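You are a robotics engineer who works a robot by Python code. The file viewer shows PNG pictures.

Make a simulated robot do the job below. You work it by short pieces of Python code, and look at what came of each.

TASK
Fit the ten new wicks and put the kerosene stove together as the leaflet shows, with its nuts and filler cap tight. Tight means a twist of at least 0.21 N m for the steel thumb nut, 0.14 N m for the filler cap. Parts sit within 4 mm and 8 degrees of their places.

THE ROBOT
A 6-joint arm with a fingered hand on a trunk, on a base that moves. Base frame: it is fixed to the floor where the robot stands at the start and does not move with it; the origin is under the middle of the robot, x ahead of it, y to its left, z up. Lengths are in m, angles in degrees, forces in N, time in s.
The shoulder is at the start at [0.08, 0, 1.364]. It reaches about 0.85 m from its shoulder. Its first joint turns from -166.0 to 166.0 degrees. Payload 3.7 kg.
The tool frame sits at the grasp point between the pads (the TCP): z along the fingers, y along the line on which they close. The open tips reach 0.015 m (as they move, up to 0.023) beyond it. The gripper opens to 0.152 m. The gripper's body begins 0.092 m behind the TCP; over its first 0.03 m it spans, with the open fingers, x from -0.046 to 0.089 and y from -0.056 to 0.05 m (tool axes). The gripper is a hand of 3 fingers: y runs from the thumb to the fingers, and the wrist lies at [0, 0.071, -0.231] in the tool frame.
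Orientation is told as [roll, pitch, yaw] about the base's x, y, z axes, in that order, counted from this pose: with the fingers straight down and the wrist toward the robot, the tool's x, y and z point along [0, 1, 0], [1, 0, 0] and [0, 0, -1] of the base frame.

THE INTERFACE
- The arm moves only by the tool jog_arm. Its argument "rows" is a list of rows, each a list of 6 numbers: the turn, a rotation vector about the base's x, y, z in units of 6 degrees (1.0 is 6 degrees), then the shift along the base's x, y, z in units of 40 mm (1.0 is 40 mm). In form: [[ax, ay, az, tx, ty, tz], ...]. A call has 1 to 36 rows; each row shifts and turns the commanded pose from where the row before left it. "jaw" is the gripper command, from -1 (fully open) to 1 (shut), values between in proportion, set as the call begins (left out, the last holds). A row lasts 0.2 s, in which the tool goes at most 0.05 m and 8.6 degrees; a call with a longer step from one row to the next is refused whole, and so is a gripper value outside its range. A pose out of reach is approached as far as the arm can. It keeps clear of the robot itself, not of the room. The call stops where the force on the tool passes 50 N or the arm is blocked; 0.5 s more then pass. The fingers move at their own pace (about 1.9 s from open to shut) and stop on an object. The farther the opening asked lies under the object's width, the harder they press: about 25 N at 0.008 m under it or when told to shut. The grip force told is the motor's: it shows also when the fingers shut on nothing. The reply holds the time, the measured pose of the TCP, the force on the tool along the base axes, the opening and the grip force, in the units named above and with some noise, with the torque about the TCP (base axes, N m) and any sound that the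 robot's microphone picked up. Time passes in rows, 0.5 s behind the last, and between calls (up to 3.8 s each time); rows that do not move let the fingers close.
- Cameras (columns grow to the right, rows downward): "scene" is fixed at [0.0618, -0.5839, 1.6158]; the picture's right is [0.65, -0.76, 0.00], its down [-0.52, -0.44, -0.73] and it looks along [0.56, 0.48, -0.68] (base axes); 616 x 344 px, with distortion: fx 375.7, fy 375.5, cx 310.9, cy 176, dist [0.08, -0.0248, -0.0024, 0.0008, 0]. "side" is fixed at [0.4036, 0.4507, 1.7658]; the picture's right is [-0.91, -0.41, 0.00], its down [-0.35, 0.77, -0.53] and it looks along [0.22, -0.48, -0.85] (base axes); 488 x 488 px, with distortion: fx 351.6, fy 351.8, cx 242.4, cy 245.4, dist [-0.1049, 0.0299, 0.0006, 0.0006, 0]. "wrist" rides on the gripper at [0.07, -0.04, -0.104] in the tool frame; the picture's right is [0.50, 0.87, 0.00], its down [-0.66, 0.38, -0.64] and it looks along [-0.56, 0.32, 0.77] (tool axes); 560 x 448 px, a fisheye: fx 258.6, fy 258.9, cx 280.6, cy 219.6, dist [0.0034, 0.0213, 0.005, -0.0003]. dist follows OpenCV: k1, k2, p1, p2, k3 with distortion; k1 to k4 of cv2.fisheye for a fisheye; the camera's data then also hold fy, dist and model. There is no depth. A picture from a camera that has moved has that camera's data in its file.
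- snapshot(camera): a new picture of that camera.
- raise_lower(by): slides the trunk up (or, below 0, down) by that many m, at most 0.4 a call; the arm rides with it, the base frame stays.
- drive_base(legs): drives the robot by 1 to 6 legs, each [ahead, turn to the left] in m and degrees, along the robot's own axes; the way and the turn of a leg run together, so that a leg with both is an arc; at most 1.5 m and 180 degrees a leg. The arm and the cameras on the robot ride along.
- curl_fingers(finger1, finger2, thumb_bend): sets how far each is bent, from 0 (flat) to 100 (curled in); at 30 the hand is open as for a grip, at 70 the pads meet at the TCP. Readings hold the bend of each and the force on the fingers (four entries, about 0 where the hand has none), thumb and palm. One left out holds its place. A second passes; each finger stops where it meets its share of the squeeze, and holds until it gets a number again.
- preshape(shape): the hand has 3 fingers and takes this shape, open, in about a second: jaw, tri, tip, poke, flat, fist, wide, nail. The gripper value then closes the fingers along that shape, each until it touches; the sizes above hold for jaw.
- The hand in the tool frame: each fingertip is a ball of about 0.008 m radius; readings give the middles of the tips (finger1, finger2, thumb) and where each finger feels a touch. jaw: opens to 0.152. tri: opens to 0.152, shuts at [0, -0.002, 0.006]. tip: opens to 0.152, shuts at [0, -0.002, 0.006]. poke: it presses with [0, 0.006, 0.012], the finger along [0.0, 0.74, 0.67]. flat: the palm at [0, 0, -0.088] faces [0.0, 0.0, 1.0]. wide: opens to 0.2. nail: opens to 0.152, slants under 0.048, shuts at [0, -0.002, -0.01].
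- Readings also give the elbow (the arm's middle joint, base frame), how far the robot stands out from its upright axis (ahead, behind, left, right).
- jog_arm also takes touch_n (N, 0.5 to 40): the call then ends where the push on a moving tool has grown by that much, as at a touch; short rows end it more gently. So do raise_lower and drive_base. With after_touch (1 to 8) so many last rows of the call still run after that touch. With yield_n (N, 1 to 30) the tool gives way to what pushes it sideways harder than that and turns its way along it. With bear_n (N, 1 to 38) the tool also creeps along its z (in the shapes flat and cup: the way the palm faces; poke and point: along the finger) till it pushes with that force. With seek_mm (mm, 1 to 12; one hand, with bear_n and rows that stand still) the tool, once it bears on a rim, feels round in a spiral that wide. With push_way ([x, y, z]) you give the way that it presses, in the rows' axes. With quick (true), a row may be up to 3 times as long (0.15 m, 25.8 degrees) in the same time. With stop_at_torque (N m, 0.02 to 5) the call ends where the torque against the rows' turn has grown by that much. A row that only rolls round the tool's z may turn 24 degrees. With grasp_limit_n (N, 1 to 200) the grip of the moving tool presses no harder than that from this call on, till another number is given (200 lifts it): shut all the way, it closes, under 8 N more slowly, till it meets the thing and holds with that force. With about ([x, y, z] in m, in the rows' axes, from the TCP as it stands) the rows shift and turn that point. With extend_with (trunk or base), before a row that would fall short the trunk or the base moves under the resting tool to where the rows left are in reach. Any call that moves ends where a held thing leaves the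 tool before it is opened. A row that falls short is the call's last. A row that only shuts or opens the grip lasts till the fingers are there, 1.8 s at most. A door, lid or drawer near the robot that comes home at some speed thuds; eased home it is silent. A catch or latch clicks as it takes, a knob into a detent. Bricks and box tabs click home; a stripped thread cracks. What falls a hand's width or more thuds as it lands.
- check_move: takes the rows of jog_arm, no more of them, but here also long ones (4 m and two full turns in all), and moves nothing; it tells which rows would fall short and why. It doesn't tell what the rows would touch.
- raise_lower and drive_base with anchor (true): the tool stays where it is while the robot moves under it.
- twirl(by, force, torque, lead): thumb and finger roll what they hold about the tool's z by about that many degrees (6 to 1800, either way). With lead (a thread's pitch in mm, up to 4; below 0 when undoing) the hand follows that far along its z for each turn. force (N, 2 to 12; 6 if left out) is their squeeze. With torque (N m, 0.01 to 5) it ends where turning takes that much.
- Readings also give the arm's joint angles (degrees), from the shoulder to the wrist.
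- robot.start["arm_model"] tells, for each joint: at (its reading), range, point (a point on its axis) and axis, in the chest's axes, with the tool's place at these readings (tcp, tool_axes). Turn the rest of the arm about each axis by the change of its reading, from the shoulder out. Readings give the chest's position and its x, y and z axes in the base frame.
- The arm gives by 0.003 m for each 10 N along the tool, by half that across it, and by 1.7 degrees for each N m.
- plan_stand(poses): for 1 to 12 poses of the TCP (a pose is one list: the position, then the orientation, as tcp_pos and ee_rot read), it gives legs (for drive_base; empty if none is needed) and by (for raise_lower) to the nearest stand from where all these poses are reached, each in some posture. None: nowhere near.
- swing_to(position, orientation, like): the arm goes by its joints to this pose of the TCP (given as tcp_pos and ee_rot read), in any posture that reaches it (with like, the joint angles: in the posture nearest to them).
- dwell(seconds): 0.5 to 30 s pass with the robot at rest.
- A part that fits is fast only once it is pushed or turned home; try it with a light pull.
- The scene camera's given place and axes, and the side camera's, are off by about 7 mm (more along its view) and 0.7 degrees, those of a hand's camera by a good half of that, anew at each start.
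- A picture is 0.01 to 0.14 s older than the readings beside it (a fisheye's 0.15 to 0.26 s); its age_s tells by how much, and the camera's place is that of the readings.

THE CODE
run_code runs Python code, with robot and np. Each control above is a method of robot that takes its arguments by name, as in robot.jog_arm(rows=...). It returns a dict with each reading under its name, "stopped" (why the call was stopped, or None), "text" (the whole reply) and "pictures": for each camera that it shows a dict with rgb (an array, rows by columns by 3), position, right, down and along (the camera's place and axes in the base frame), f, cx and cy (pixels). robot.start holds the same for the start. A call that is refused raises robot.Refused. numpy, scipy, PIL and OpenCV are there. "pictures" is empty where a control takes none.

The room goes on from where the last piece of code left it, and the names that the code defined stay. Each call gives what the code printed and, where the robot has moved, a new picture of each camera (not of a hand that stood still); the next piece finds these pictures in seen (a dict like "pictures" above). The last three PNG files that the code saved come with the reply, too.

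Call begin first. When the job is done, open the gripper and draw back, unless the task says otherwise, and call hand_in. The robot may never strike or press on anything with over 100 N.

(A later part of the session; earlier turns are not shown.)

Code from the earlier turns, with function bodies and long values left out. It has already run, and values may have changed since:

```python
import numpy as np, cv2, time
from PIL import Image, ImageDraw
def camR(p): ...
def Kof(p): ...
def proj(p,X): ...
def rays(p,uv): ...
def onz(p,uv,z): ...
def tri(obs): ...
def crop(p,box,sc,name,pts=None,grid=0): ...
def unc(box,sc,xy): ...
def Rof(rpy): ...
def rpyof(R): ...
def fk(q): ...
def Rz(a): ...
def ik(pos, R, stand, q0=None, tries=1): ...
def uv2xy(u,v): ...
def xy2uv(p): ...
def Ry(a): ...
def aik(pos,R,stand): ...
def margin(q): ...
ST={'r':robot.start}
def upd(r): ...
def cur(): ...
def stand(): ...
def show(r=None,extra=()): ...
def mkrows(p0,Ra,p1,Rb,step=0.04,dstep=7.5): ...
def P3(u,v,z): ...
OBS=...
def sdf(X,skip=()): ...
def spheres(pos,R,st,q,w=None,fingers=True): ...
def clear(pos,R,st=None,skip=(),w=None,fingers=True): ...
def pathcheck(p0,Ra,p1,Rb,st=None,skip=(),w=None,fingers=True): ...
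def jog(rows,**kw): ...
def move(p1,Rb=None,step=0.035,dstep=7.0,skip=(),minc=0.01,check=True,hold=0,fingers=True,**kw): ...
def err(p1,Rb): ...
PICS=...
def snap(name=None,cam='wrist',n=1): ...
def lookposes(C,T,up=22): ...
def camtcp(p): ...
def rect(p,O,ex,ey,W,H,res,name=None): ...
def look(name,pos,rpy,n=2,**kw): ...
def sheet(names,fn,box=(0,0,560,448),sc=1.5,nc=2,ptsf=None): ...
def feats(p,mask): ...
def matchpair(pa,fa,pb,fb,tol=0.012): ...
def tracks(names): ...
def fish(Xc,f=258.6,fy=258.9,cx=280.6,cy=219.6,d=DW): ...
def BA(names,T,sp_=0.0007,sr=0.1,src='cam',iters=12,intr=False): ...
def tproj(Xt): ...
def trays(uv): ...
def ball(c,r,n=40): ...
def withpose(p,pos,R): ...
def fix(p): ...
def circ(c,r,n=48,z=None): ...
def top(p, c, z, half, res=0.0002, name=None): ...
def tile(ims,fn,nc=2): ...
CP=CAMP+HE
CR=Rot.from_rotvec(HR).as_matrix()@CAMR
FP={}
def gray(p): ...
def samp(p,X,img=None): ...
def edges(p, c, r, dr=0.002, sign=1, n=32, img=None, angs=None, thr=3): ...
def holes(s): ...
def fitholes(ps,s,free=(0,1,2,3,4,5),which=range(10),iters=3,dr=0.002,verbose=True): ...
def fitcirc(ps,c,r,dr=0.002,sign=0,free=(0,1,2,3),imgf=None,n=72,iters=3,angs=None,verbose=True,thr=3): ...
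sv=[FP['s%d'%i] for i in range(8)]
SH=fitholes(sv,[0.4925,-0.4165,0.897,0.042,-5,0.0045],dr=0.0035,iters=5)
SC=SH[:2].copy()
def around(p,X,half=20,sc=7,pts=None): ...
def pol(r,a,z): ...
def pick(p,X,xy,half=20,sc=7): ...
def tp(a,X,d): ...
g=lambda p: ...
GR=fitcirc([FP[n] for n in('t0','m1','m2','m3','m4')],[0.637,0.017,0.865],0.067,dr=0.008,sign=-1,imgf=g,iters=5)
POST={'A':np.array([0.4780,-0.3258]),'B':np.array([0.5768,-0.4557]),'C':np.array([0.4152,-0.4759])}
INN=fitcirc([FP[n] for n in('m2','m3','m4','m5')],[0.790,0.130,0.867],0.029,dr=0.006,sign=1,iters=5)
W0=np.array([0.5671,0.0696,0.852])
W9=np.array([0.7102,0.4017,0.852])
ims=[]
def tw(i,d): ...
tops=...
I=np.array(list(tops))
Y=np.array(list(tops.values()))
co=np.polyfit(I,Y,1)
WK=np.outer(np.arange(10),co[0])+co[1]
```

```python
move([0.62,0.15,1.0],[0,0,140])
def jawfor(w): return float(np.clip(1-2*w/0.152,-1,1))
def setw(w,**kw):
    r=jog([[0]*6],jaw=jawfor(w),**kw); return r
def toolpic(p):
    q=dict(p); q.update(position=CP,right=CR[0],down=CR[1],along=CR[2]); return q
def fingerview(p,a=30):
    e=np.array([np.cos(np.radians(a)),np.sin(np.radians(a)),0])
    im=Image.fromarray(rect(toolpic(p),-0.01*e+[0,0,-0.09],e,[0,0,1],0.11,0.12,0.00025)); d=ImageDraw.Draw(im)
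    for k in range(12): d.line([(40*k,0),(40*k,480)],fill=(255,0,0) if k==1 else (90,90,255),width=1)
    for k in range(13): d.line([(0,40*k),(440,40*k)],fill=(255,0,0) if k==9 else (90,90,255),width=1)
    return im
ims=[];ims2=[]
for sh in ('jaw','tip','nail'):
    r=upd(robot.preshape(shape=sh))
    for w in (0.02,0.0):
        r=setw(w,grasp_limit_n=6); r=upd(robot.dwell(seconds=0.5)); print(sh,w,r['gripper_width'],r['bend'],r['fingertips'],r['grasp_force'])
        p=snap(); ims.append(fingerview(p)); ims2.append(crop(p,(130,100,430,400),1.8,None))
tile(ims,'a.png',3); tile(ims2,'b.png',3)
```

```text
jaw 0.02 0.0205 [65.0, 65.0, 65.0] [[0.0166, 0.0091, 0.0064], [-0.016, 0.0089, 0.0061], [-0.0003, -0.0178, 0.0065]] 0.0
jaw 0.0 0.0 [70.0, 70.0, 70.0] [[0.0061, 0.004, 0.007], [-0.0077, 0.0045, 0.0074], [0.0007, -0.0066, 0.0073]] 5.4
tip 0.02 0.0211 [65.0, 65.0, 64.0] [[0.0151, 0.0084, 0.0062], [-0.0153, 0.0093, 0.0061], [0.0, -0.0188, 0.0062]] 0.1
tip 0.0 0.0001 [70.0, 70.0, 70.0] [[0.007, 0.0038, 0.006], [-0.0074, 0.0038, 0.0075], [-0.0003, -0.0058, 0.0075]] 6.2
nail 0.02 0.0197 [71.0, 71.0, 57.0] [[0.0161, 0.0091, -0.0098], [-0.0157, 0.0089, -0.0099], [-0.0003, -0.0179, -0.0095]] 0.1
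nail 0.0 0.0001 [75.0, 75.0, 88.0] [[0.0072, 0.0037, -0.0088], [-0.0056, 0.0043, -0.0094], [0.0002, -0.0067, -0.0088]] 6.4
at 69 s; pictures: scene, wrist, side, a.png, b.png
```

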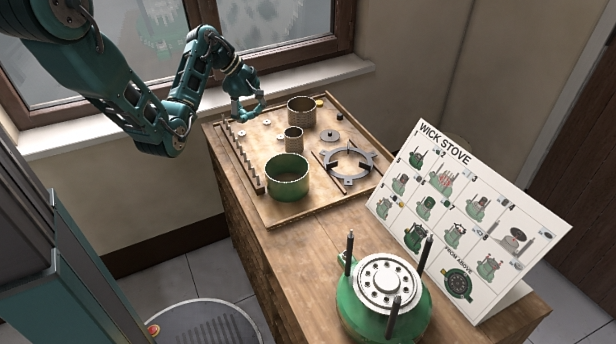

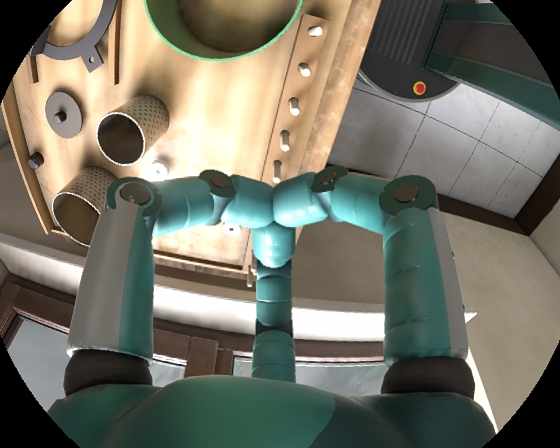

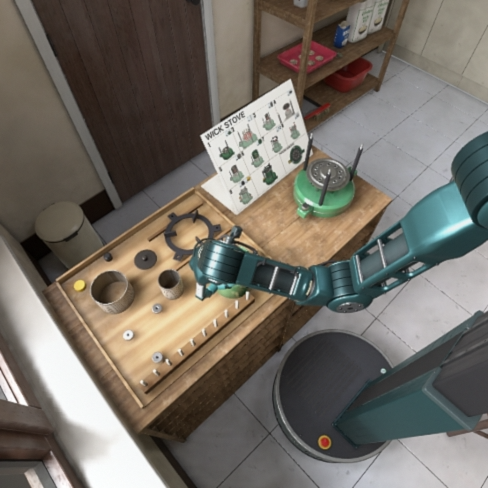

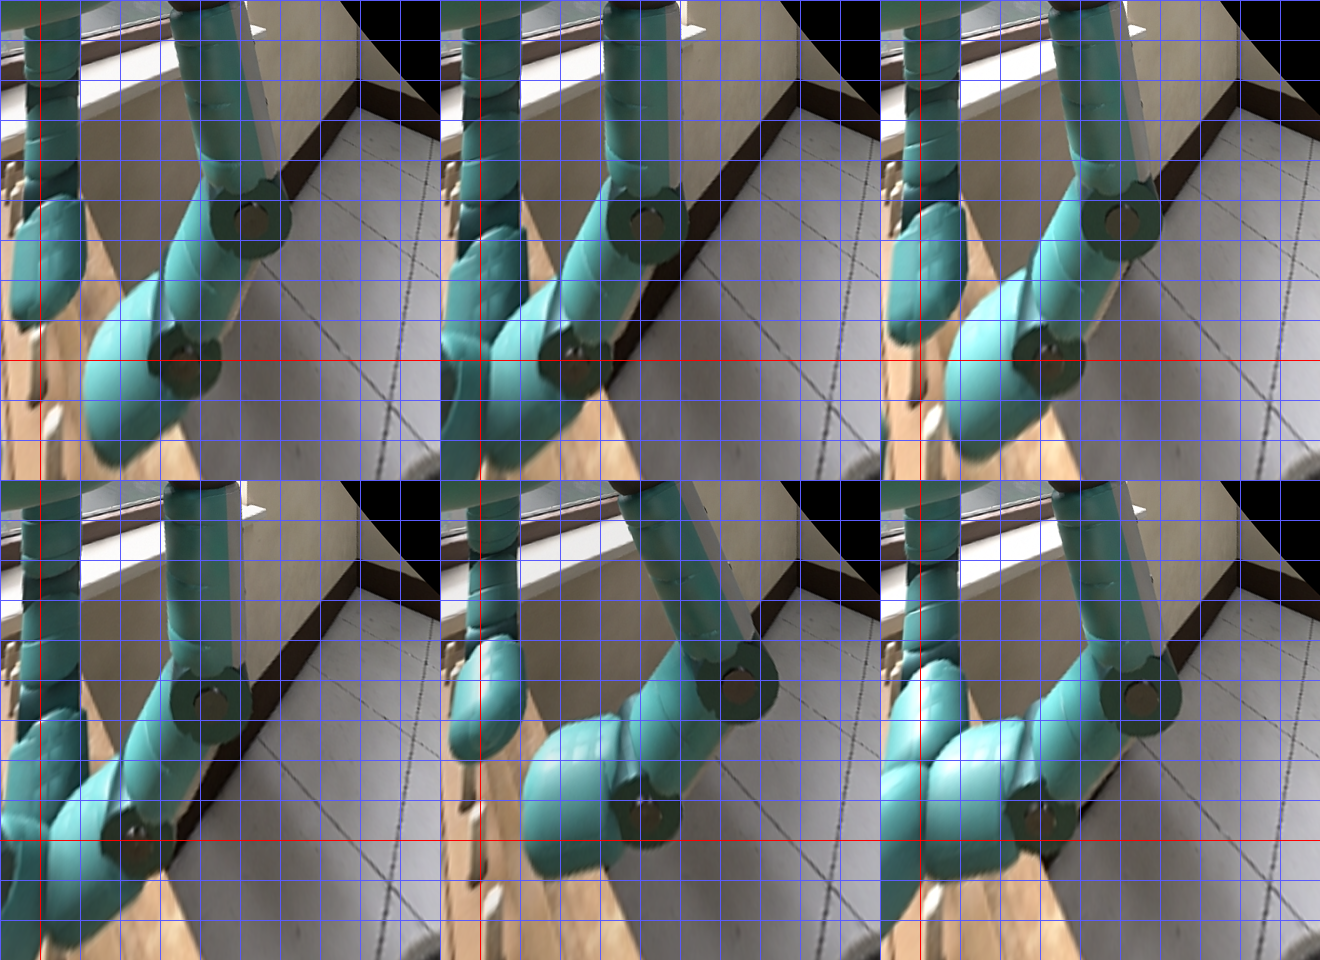

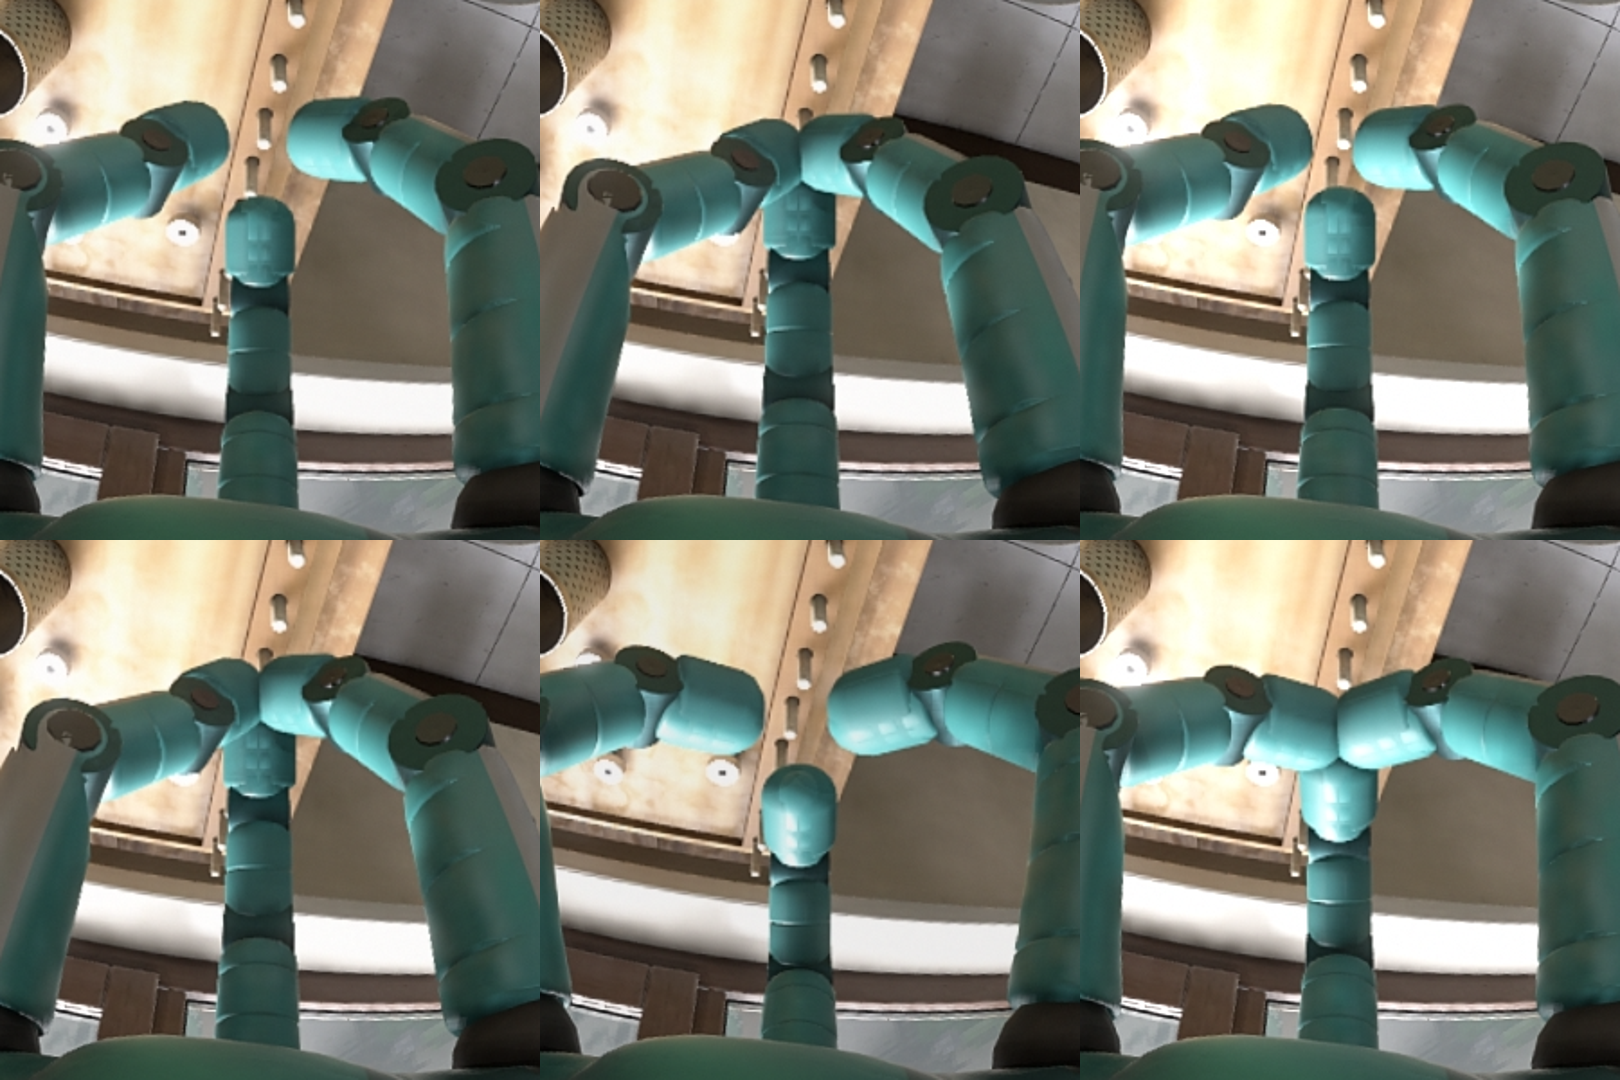

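```python
lib7=r'''
def jawfor(w): return float(np.clip(1-2*w/0.152,-1,1))
def setw(w,**kw): return jog([[0]*6],jaw=jawfor(w),**kw)
def toolpic(p):
    q=dict(p); q.update(position=CP,right=CR[0],down=CR[1],along=CR[2]); return q
def rel(d,rv=(0,0,0),step=0.02,hold=2,dstep=7,**kw):
    d=np.array(d,float); rv=np.array(rv,float)
    n=int(max(1,np.ceil(np.linalg.norm(d)/step-1e-6),np.ceil(np.linalg.norm(rv)/dstep)))
    rows=[np.r_[rv/6/n,d/0.04/n]]*n+[np.zeros(6)]*hold
    for i in range(0,len(rows),36):
        r=jog(rows[i:i+36],**kw)
        if r['stopped']: break
    return r
def trunk(z):
    d=z-stand()[3]
    while abs(d)>0.004:
        s=float(np.clip(d,-0.4,0.4)); r=upd(robot.raise_lower(by=s)); d-=s
        if r['stopped']: print('STOPPED',r['stopped']); break
    return ST['r']
def wsnap(name=None,n=1):
    p=fix(snap(n=n))
    if name: PICS[name]=p
    return p
def blue(p): return p['rgb'][...,2].astype(np.float32)
def wicktop(p,W,verbose=False):
    d=W[:2]-p['position'][:2]; a=np.degrees(np.arctan2(d[1],d[0])); angs=a+np.linspace(-80,80,25); B=blue(p)
    best=None
    for dx in np.arange(-0.005,0.0051,0.0005):
        for dy in np.arange(-0.005,0.0051,0.0005):
            c=W+[dx,dy,0]; e=np.c_[np.cos(np.radians(angs)),np.sin(np.radians(angs)),np.zeros(25)]
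            s=np.nanmean(samp(p,c+e*0.0032,B))-np.nanmean(samp(p,c+e*0.0049,B))
            if best is None or s>best[0]: best=(s,c)
    s=fitcirc([p],best[1],0.004,dr=0.0012,sign=-1,free=(0,1),imgf=blue,angs=angs,verbose=verbose)
    return s[:3],best[0]
def levelto(R):
    e=err(cur()[0],R)[1]; return e
'''
open('lib7.py','w').write(lib7); exec(lib7)
def spheres(pos,R,st,q,w=None,fingers=True):
    w=ST['r']['gripper_width'] if w is None else w
    _,_,pts=fk(q); pts=np.array(pts)@Rz(st[2]).T+[st[0],st[1],st[3]]
    Sx=[]
    for t in np.linspace(0.3,1,5): Sx.append(np.r_[pts[1]+(pts[2]-pts[1])*t,0.07])
    for t in np.linspace(0.2,1,5): Sx.append(np.r_[pts[2]+(pts[4]-pts[2])*t,0.055])
    for p,r in (([0,0.035,-0.185],0.05),([0,0,-0.125],0.052),(CP+[0.006,-0.004,-0.008],0.022)): Sx.append(np.r_[pos+R@np.array(p),r])
    if fingers:
      for a in (30,150,270):
        e=np.array([np.cos(np.radians(a)),np.sin(np.radians(a)),0]); rt=w/2+0.008
        tip=e*rt+[0,0,0.006]; dj=e*(rt+0.012-0.1*rt)+[0,0,-0.012]; kn=e*(0.04+0.5*rt)+[0,0,-0.042]; b=e*0.036+[0,0,-0.095]
        for p,r in ((tip,0.009),(dj,0.0105),((dj+kn)/2,0.0105),(kn,0.012),((kn+b)/2,0.011),(kn*.75+b*.25,0.011)): Sx.append(np.r_[pos+R@p,r])
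    return np.array(Sx)
OBS.update(stove=(SC[0],SC[1],0.076,0.905),tank=(SC[0],SC[1],0.108,0.85),pA=(*POST['A'],0.0075,1.006),pB=(*POST['B'],0.0075,1.006),pC=(*POST['C'],0.0075,1.006),green=(GR[0],GR[1],0.068,0.873),inner=(INN[0],INN[1],0.033,0.865),outer=(0.934,0.226,0.058,0.865))
r=upd(robot.preshape(shape='tip')); setw(0.026)
trunk(1.38); show()
move(WK[3]+[0,0,0.04],[0,0,145],hold=3); show()
p=wsnap(); c,s=wicktop(p,WK[3],True); print(c,s,p['tp'],(c-p['tp'])*1000)
crop(p,(200,100,360,260),6,'a.png',proj(p,circ(c,0.004,20)));
```

```text
t 74.7 tcp [0.6174, 0.1486, 0.9385] [0.2, 0.0, 140.1] F [0.8, -0.2, 0.6] T [0.02, -0.04, 0.0] w 0.027 g 0.1 q [-46.4, 16.4, 0.0, 105.1, -35.9, -99.3, -128.9] stop: None
t 75.7 tcp [0.617, 0.1845, 0.8974] [-0.3, 0.1, 144.9] F [-0.7, 0.1, 0.7] T [-0.03, 0.03, 0.0] w 0.027 g 0.1 q [-51.0, 15.6, 0.0, 96.8, -35.3, -91.5, -123.5] stop: None
circ [0.6148 0.1829 0.8592 0.004 ] n 25 med 0.085
[0.6148 0.1829 0.8592] 118.550644 [0.618  0.1845 0.8954] [ -3.1824  -1.6259 -36.1334]
at 76 s; pictures: scene, wrist, side, a.png
```

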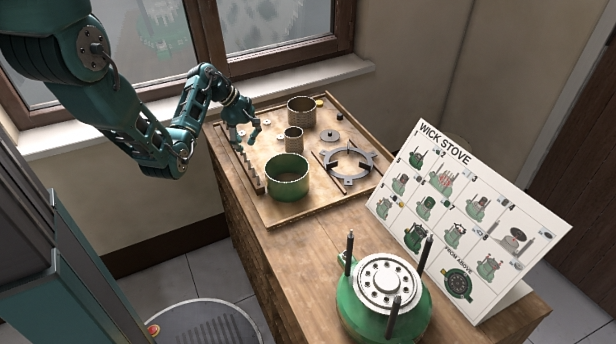

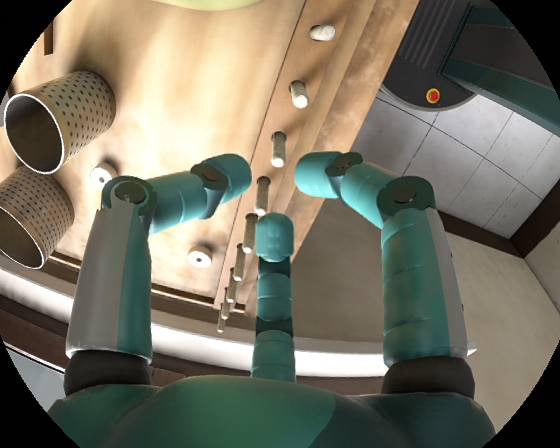

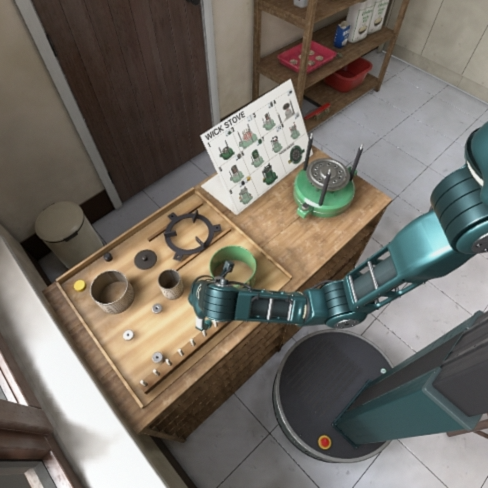

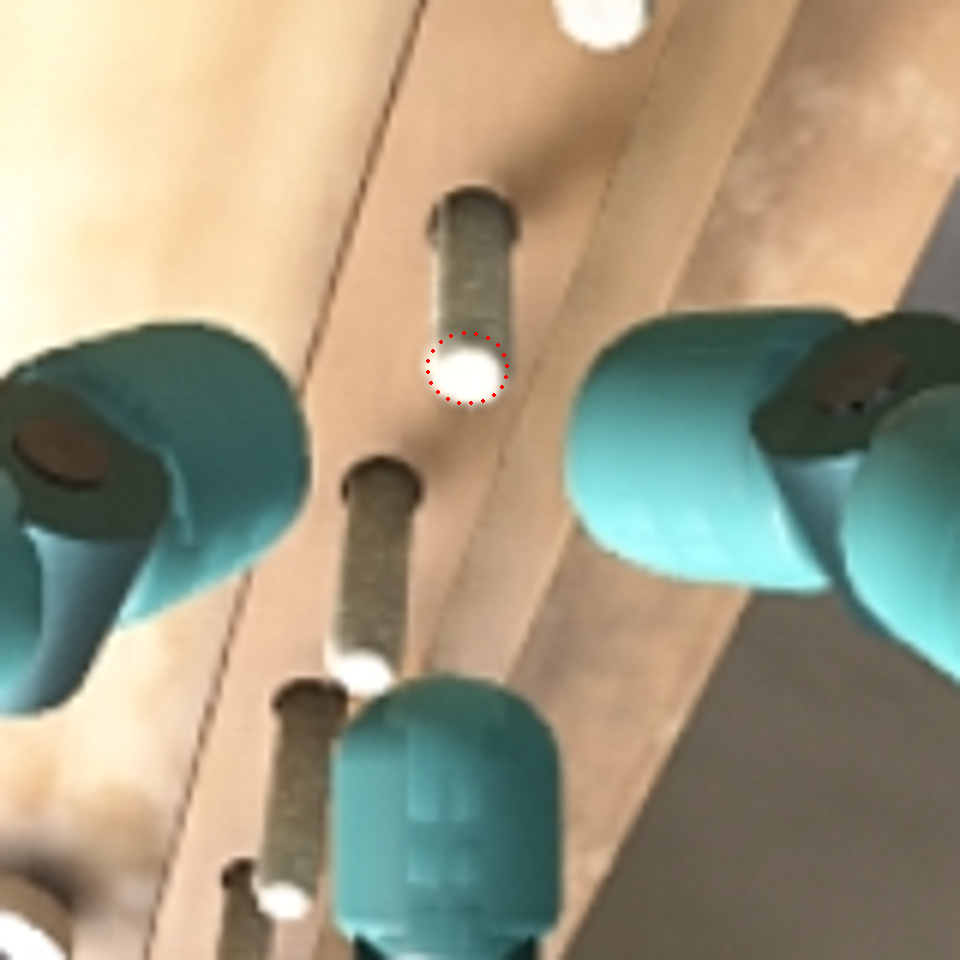

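```python
def center_wick(W,dz=None,tol=0.0005,n=4,off=(0,0,0)):
    for it in range(n):
        p=wsnap(); c,s=wicktop(p,W); d=c+off-p['tp']; e=err(cur()[0],Rof([0,0,ST['r']['ee_rot'][2]]))[1]
        print('  wick off mm',(d*1000).round(1),'score',round(float(s)),'tilt',e.round(1))
        if np.hypot(*d[:2])<tol and np.linalg.norm(e)<0.35: break
        rel([d[0],d[1],0 if dz is None else d[2]+dz],e)
    return p,c,d
p,c,d=center_wick(WK[3],dz=0.022)
r=rel([0,0,d[2]-0.003],step=0.01,touch_n=4); show()
p1=wsnap()
r=jog([[0]*6],jaw=1,grasp_limit_n=7); r=upd(robot.dwell(seconds=0.5)); print(r['text'])
p2=wsnap()
tile([crop(q,(200,130,360,290),5,None) for q in (p1,p2)],'a.png')
```

```text
wick off mm [ -3.2  -1.6 -36.1] score 114 tilt [-0.2  0.3 -0. ]
  wick off mm [ -0.7   0.8 -22.1] score 123 tilt [ 0.2 -0.1  0. ]
  wick off mm [  0.7   0.  -23.6] score 123 tilt [ 0.2 -0.1  0. ]
  wick off mm [  1.3   0.2 -21.9] score 122 tilt [-0.2  0.3 -0. ]
t 80.2 tcp [0.6139, 0.184, 0.8562] [0.2, 0.1, 144.9] F [-0.5, 0.6, -0.7] T [0.02, -0.01, -0.02] w 0.027 g 0.1 q [-51.2, 14.2, 0.0, 90.1, -35.6, -85.5, -119.0] stop: None
time: 82.5
tcp_pos: [0.6138, 0.184, 0.8562]
ee_rot: [0.2, 0.1, 144.9]
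contact_force: [0.4, 0.2, 0.8]
mean force: [0.17, 0.26, -0.15]
torque: [-0.02, -0.04, -0.03]
gripper_width: 0.0056
grasp_force: 6.7
shape: tip
bend: [70.0, 69.0, 68.0]
finger forces: [6.3, 6.4, 0.2, 0.0, 6.3, 0.0]
fingertips: [[0.0079, 0.0044, 0.006], [-0.0096, 0.0057, 0.0064], [-0.0004, -0.0118, 0.006]]
touch: [[0.0021, 0.0004, 0.0068], [-0.0053, 0.0005, 0.0057], [0.0, -0.0059, 0.0057]]
joint angles: [-51.2, 14.1, 0.0, 90.1, -35.6, -85.5, -119.0]
elbow: [0.3251, 0.0969, 1.0573]
trunk travel left (down, up): [-0.74, 0.1]
robot x, y, heading: [0.1507, 0.0688, -22.0]
stands out: [0.447, 0.268, 0.352, 0.304]
chest position: [0.151, 0.0717, 1.379]
chest axes: [[0.9266, -0.3762, 0.0], [0.3762, 0.9266, -0.0001], [0.0, 0.0001, 1.0]]
at 82 s; pictures: scene, wrist, side, a.png
```

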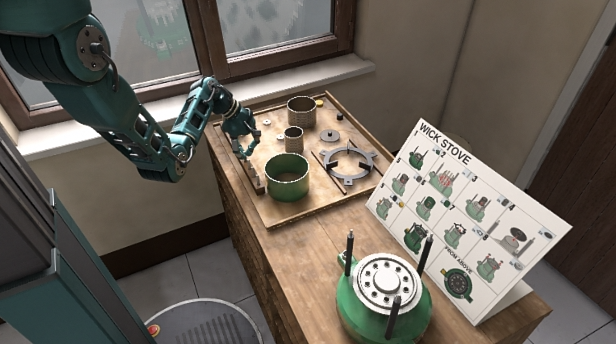

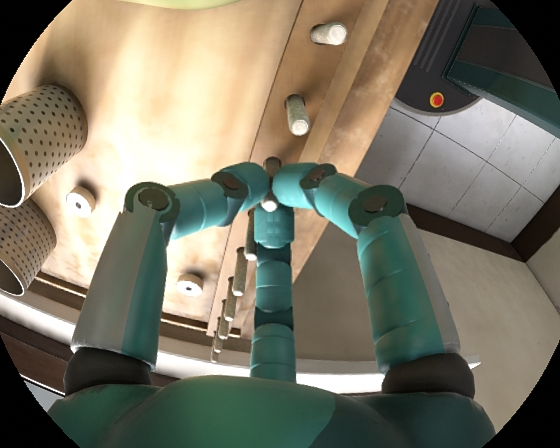

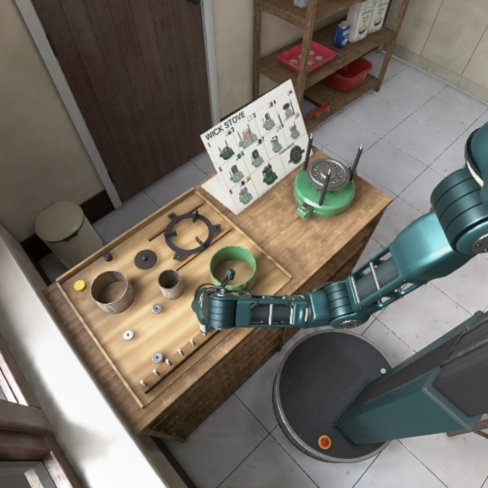

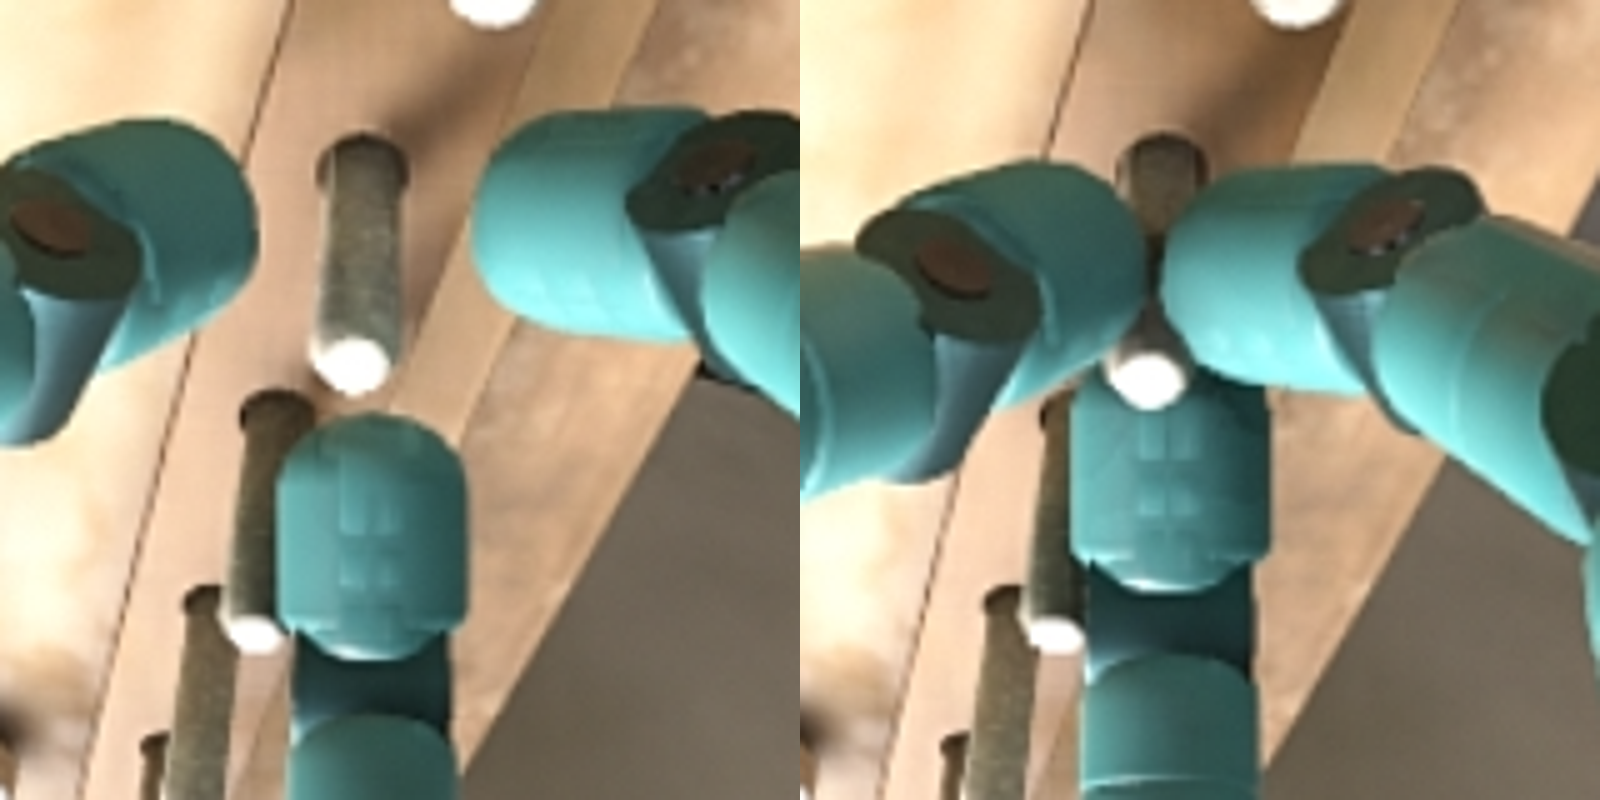

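```python
ims=[];LP=[]
for k in range(6):
    r=rel([0,0,0.01],step=0.005,touch_n=5); show(); p=wsnap(); LP.append(p); ims.append(crop(p,(235,100,315,230),6,None))
    if r['stopped']: break
tile(ims,'a.png',3); print(r['fingertips'],r['finger forces'])
```

```text
t 83.4 tcp [0.6127, 0.1838, 0.8675] [0.2, 0.1, 144.9] F [0.3, -0.1, -1.0] T [0.02, -0.01, 0.0] w 0.0056 g 7.2 q [-51.2, 14.2, 0.0, 92.5, -35.5, -87.4, -120.4] stop: None
t 84.4 tcp [0.6118, 0.1841, 0.8771] [0.2, 0.1, 144.9] F [-0.5, -0.9, -0.2] T [0.02, 0.01, 0.03] w 0.0056 g 7.3 q [-51.2, 14.4, 0.0, 94.4, -35.4, -89.1, -121.6] stop: None
t 85.4 tcp [0.6125, 0.184, 0.8874] [0.2, 0.1, 144.9] F [0.2, -0.2, 0.0] T [0.05, 0.0, 0.0] w 0.0056 g 7.0 q [-51.3, 14.9, 0.0, 95.7, -35.4, -90.7, -122.7] stop: None
t 86.7 tcp [0.6126, 0.1851, 0.8969] [0.2, 0.0, 144.9] F [-0.1, -0.9, 0.2] T [0.03, 0.02, 0.01] w 0.0059 g 7.3 q [-51.2, 15.2, 0.0, 97.6, -35.5, -92.4, -123.9] stop: None
t 88.0 tcp [0.6113, 0.1849, 0.9063] [0.2, 0.1, 144.9] F [-0.3, 0.3, 0.1] T [0.05, -0.04, 0.01] w 0.0066 g 6.7 q [-51.4, 15.5, 0.0, 99.3, -35.6, -94.1, -125.0] stop: None
t 89.3 tcp [0.6124, 0.1842, 0.9153] [0.2, 0.1, 144.9] F [0.0, 0.0, -0.7] T [0.01, -0.01, -0.03] w 0.0067 g 7.3 q [-51.2, 16.0, 0.0, 100.5, -35.6, -95.5, -126.1] stop: None
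[[0.0079, 0.0044, 0.006], [-0.0096, 0.0057, 0.0064], [-0.0004, -0.0118, 0.006]] [6.1, 6.7, 0.0, 0.0, 6.5, 0.0]
at 89 s; pictures: scene, wrist, side, a.png
```

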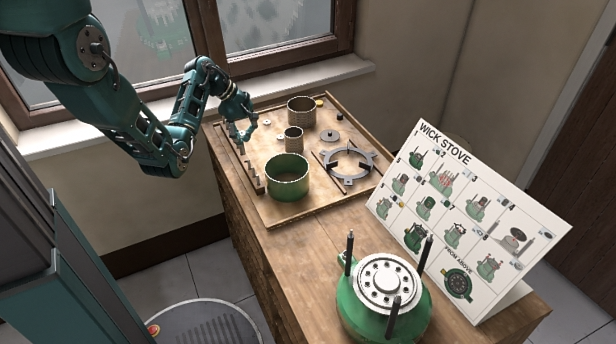

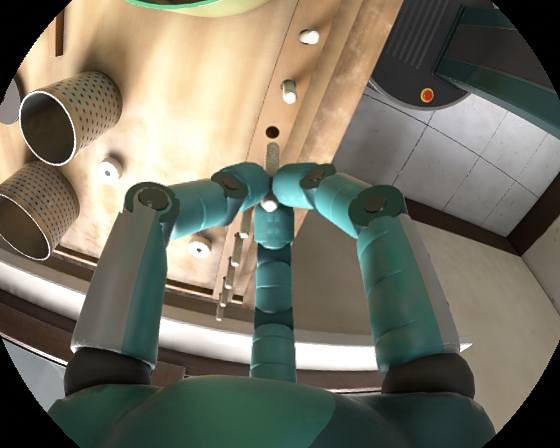

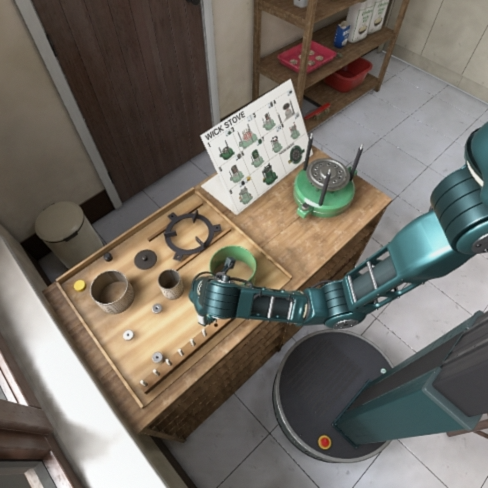

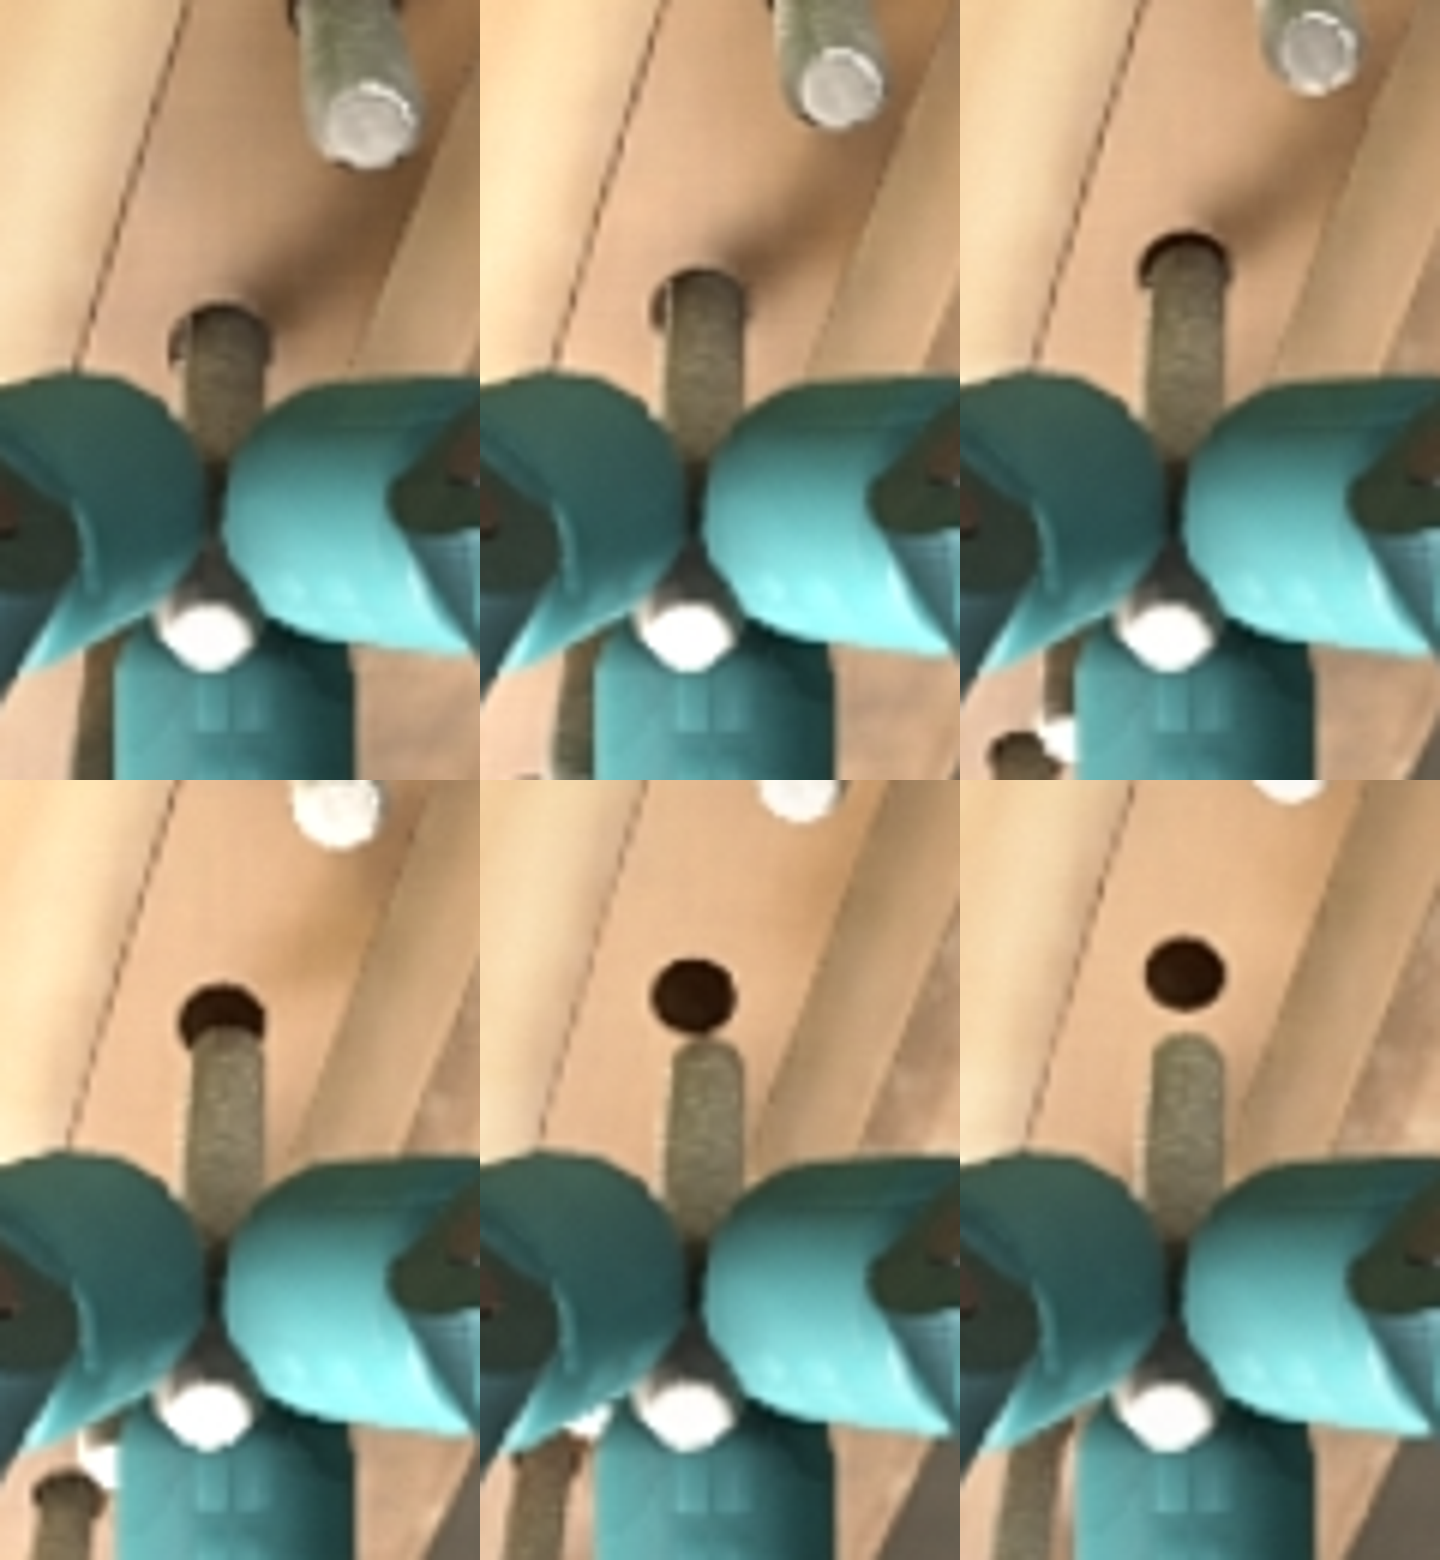

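```python
lib8=r'''
ACAM=np.degrees(np.arctan2(CP[1],CP[0]))
def wicktip(p,zt=0.060,verbose=False,c0=(-0.0005,-0.0005),rng=0.004):
    q=toolpic(p); rgb=p['rgb'].astype(np.float32); angs=ACAM+np.linspace(-90,90,19); e=np.c_[np.cos(np.radians(angs)),np.sin(np.radians(angs)),np.zeros(len(angs))]
    g=np.arange(-rng,rng+1e-6,0.0002); cs=np.array([[c0[0]+a,c0[1]+b,zt] for a in g for b in g])
    side=np.array([e[0],e[0],e[0],e[-1],e[-1],e[-1]]); dzs=np.array([[0,0,-0.006],[0,0,-0.012],[0,0,-0.018]]*2)
    E=np.vstack([e,side]); DZ=np.vstack([np.zeros_like(e),dzs])
    d=0
    for ch in range(3):
        d=d+(samp(q,cs[:,None]+DZ+E*0.0033,rgb[...,ch])-samp(q,cs[:,None]+DZ+E*0.0046,rgb[...,ch]))**2
    s=np.sqrt(np.sqrt(d)).mean(1); w=np.exp((s-s.max())/0.05); c=(cs*w[:,None]).sum(0)/w.sum()
    if verbose: print('tip',(c*1000).round(2),s.max().round(1))
    return c
def travel(pos,yaw,zt=1.085,chest=None,**kw):
    p0,Ra=cur(); pos=np.array(pos,float)
    if p0[2]<zt-0.003: move([p0[0],p0[1],zt],**kw)
    move([pos[0],pos[1],max(zt,pos[2])],[0,0,yaw],**kw)
'''
open('lib8.py','w').write(lib8); exec(lib8)
for p in LP[2:]:
    c=wicktip(p,verbose=True)
crop(p,(245,120,305,190),12,'a.png',tproj(circ(c,0.004,24)))
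hk=fitcirc([LP[-1]],[0.6145,0.1839,0.822],0.005,sign=1,free=(0,1,3))
hk=fitcirc(LP[-2:],[0.6145,0.1839,0.822],0.005,sign=1,free=(0,1,3))
move([0.6125,0.184,0.97]); trunk(1.44); show()
print(pathcheck(*cur(),np.array([0.62,0.0,1.085]),Rof([0,0,130])),pathcheck(np.array([0.62,0.0,1.085]),Rof([0,0,130]),np.array([0.49,-0.42,1.085]),Rof([0,0,75])))
move([0.63,-0.02,1.085],[0,0,128]); move([0.51,-0.40,1.085],[0,0,75],hold=3); show()
p=wsnap(); c=wicktip(p,verbose=True)
crop(p,(200,0,360,230),5,'b.png',tproj(circ(c,0.004,24)));
```

```text
tip [ 3.12 -1.88 60.  ] 10.9
tip [ 1.16 -1.09 60.  ] 9.6
tip [ 0.28 -0.61 60.  ] 9.8
tip [ 0.56 -0.79 60.  ] 10.0
circ [0.6138 0.184  0.822  0.0053] n 72 med 0.069
circ [0.6138 0.1843 0.822  0.0053] n 144 med 0.212
t 91.5 tcp [0.6131, 0.1857, 1.0331] [0.2, 0.0, 144.9] F [0.5, 0.6, -0.2] T [0.02, -0.02, 0.02] w 0.0069 g 7.2 q [-51.5, 20.3, 0.0, 107.0, -36.8, -104.4, -132.4] stop: None
(np.float64(4.888857978703044), 0.15739309089030973, 'rack:19', np.float64(2.396745689931496)) (np.float64(4.557470634864828), 0.06718691116375088, 'pA:13', np.float64(3.4556578536667075))
t 97.1 tcp [0.5115, -0.3963, 1.0858] [0.0, 0.0, 75.0] F [-0.3, 0.4, 0.3] T [-0.03, 0.01, 0.02] w 0.0066 g 6.9 q [28.3, 39.1, 0.0, 85.2, -31.9, -97.1, -137.3] stop: None
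tip [-1.31 -0.7  60.  ] 8.4
at 97 s; pictures: scene, wrist, side, a.png, b.png
```

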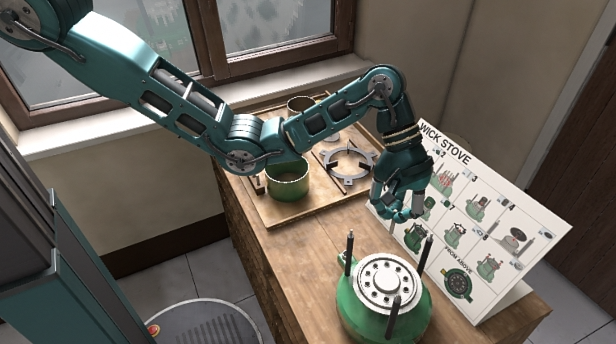

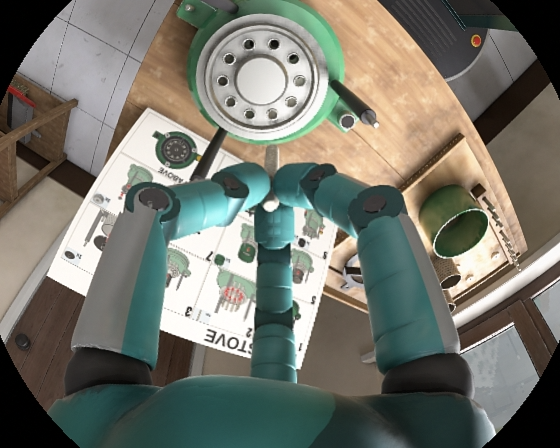

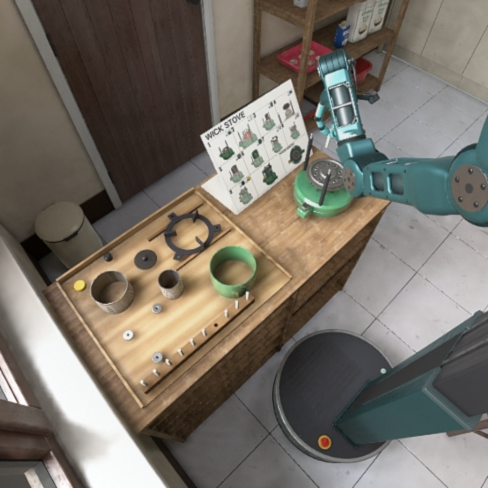

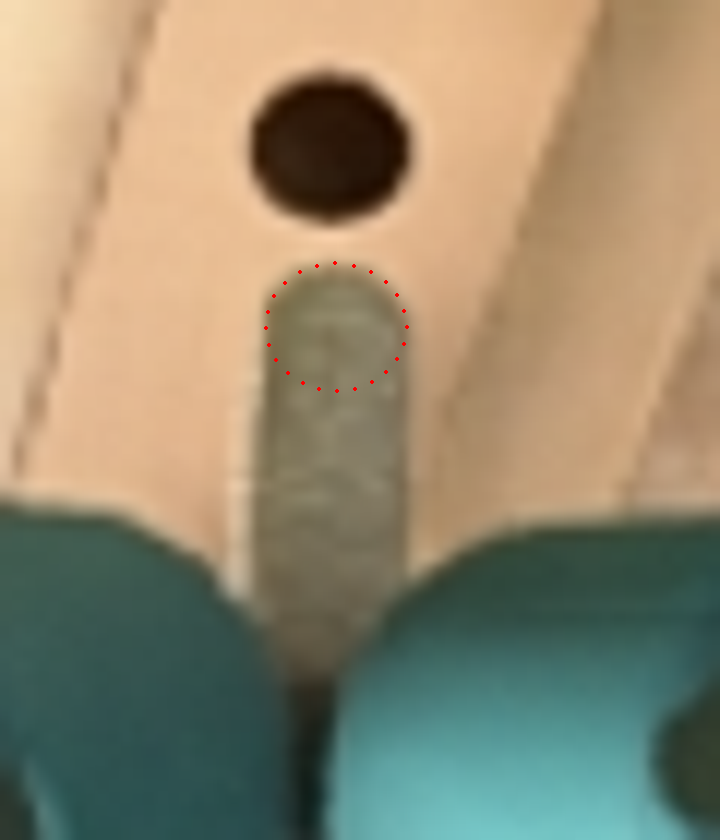

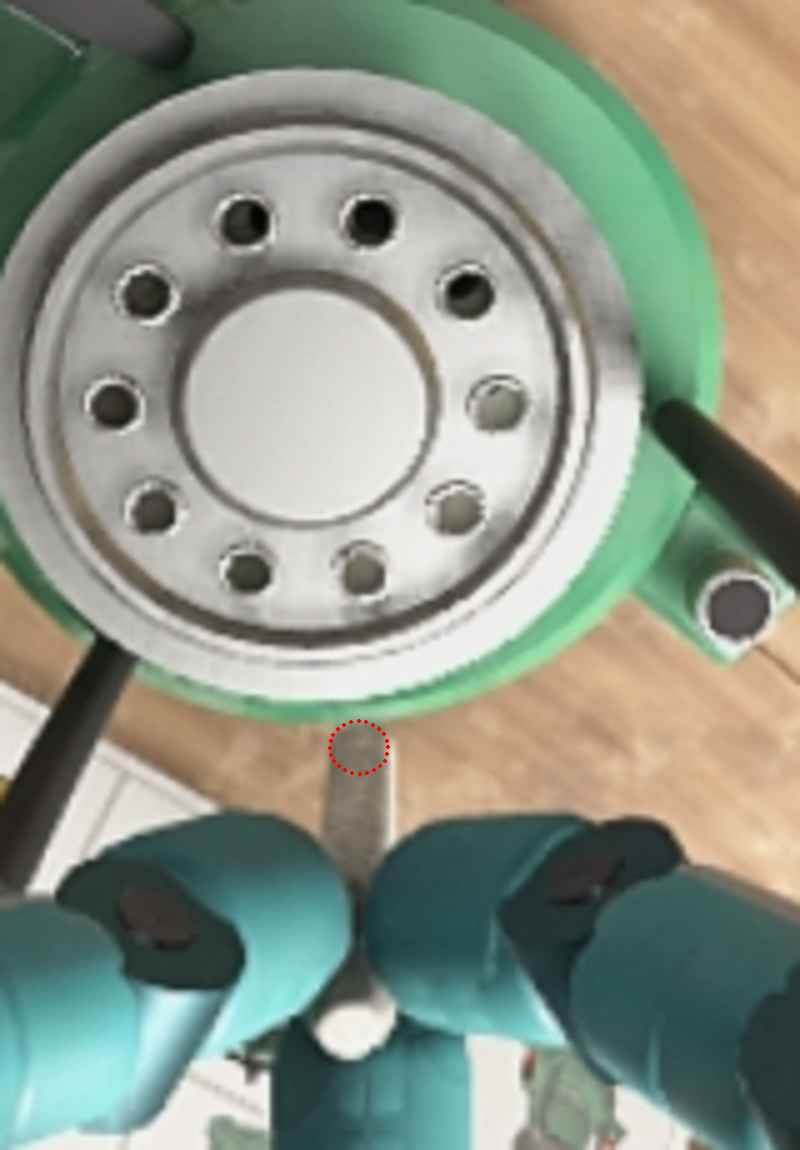

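```python
crop(p,(245,120,305,190),12,'a.png',tproj(circ(c,0.004,24)))
HY={}
for k in range(10):
    H=holes(SH)[k]; row=[]
    for y in range(30,116,5):
        mm=99;cc=9
        for z in (0.925,0.94,0.96,0.98,1.0,1.04,1.085):
            m,c_,kk,q=clear([H[0],H[1],z],Rof([0,0,y]),skip=('stove','tank'),w=0.018); mm=min(mm,m); cc=min(cc,c_)
        row.append((y,round(mm),round(cc*1000)))
    print(k,' '.join('%d:%d/%d'%t for t in row))
```

```text
0 30:-99/-1000 35:-99/-1000 40:-99/-1000 45:-99/-1000 50:-99/-1000 55:16/10 60:18/13 65:19/13 70:21/13 75:23/13 80:25/13 85:26/13 90:24/13 95:19/13 100:15/13 105:10/13 110:5/11 115:0/7
1 30:-99/-1000 35:3/19 40:5/23 45:7/24 50:9/21 55:11/20 60:13/18 65:15/18 70:17/19 75:19/20 80:20/22 85:22/25 90:23/28 95:19/28 100:15/24 105:10/20 110:5/17 115:1/14
2 30:-3/10 35:-1/5 40:1/2 45:4/-2 50:6/-5 55:8/-7 60:10/-7 65:12/-5 70:14/-2 75:15/1 80:17/5 85:19/9 90:20/13 95:17/17 100:13/17 105:9/17 110:4/17 115:0/17
3 30:-4/-15 35:-2/-15 40:0/-12 45:3/-8 50:5/-4 55:7/0 60:9/5 65:11/9 70:13/10 75:14/10 80:16/10 85:17/10 90:18/10 95:15/10 100:10/10 105:6/10 110:2/10 115:-2/10
4 30:-3/7 35:0/10 40:2/14 45:4/18 50:6/22 55:8/23 60:10/23 65:12/23 70:14/23 75:15/23 80:17/23 85:18/23 90:16/23 95:12/23 100:8/19 105:3/15 110:-1/11 115:-5/7
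5 30:1/18 35:3/14 40:5/10 45:7/7 50:9/4 55:11/2 60:13/1 65:15/1 70:17/2 75:18/5 80:20/8 85:19/11 90:15/15 95:11/19 100:6/19 105:2/15 110:-3/12 115:-7/10
6 30:5/-8 35:7/-12 40:9/-16 45:11/-15 50:13/-12 55:15/-8 60:17/-4 65:19/1 70:20/5 75:22/9 80:23/10 85:20/10 90:15/10 95:11/10 100:6/10 105:2/10 110:-3/10 115:-8/10
7 30:-99/-1000 35:-99/-1000 40:-99/-1000 45:-99/-1000 50:17/14 55:19/17 60:20/17 65:22/14 70:24/12 75:25/11 80:27/11 85:22/11 90:17/12 95:13/14 100:8/17 105:3/13 110:-2/9 115:-7/5
8 30:-99/-1000 35:-99/-1000 40:-99/-1000 45:-99/-1000 50:-99/-1000 55:-99/-1000 60:-99/-1000 65:23/9 70:26/9 75:27/9 80:29/9 85:25/10 90:20/13 95:16/17 100:11/21 105:6/27 110:1/24 115:-4/22
9 30:-99/-1000 35:-99/-1000 40:-99/-1000 45:-99/-1000 50:-99/-1000 55:-99/-1000 60:-99/-1000 65:18/-5 70:25/-1 75:26/3 80:28/7 85:28/12 90:23/13 95:18/13 100:13/13 105:8/13 110:3/13 115:-2/13
at 97 s; pictures: a.png
```

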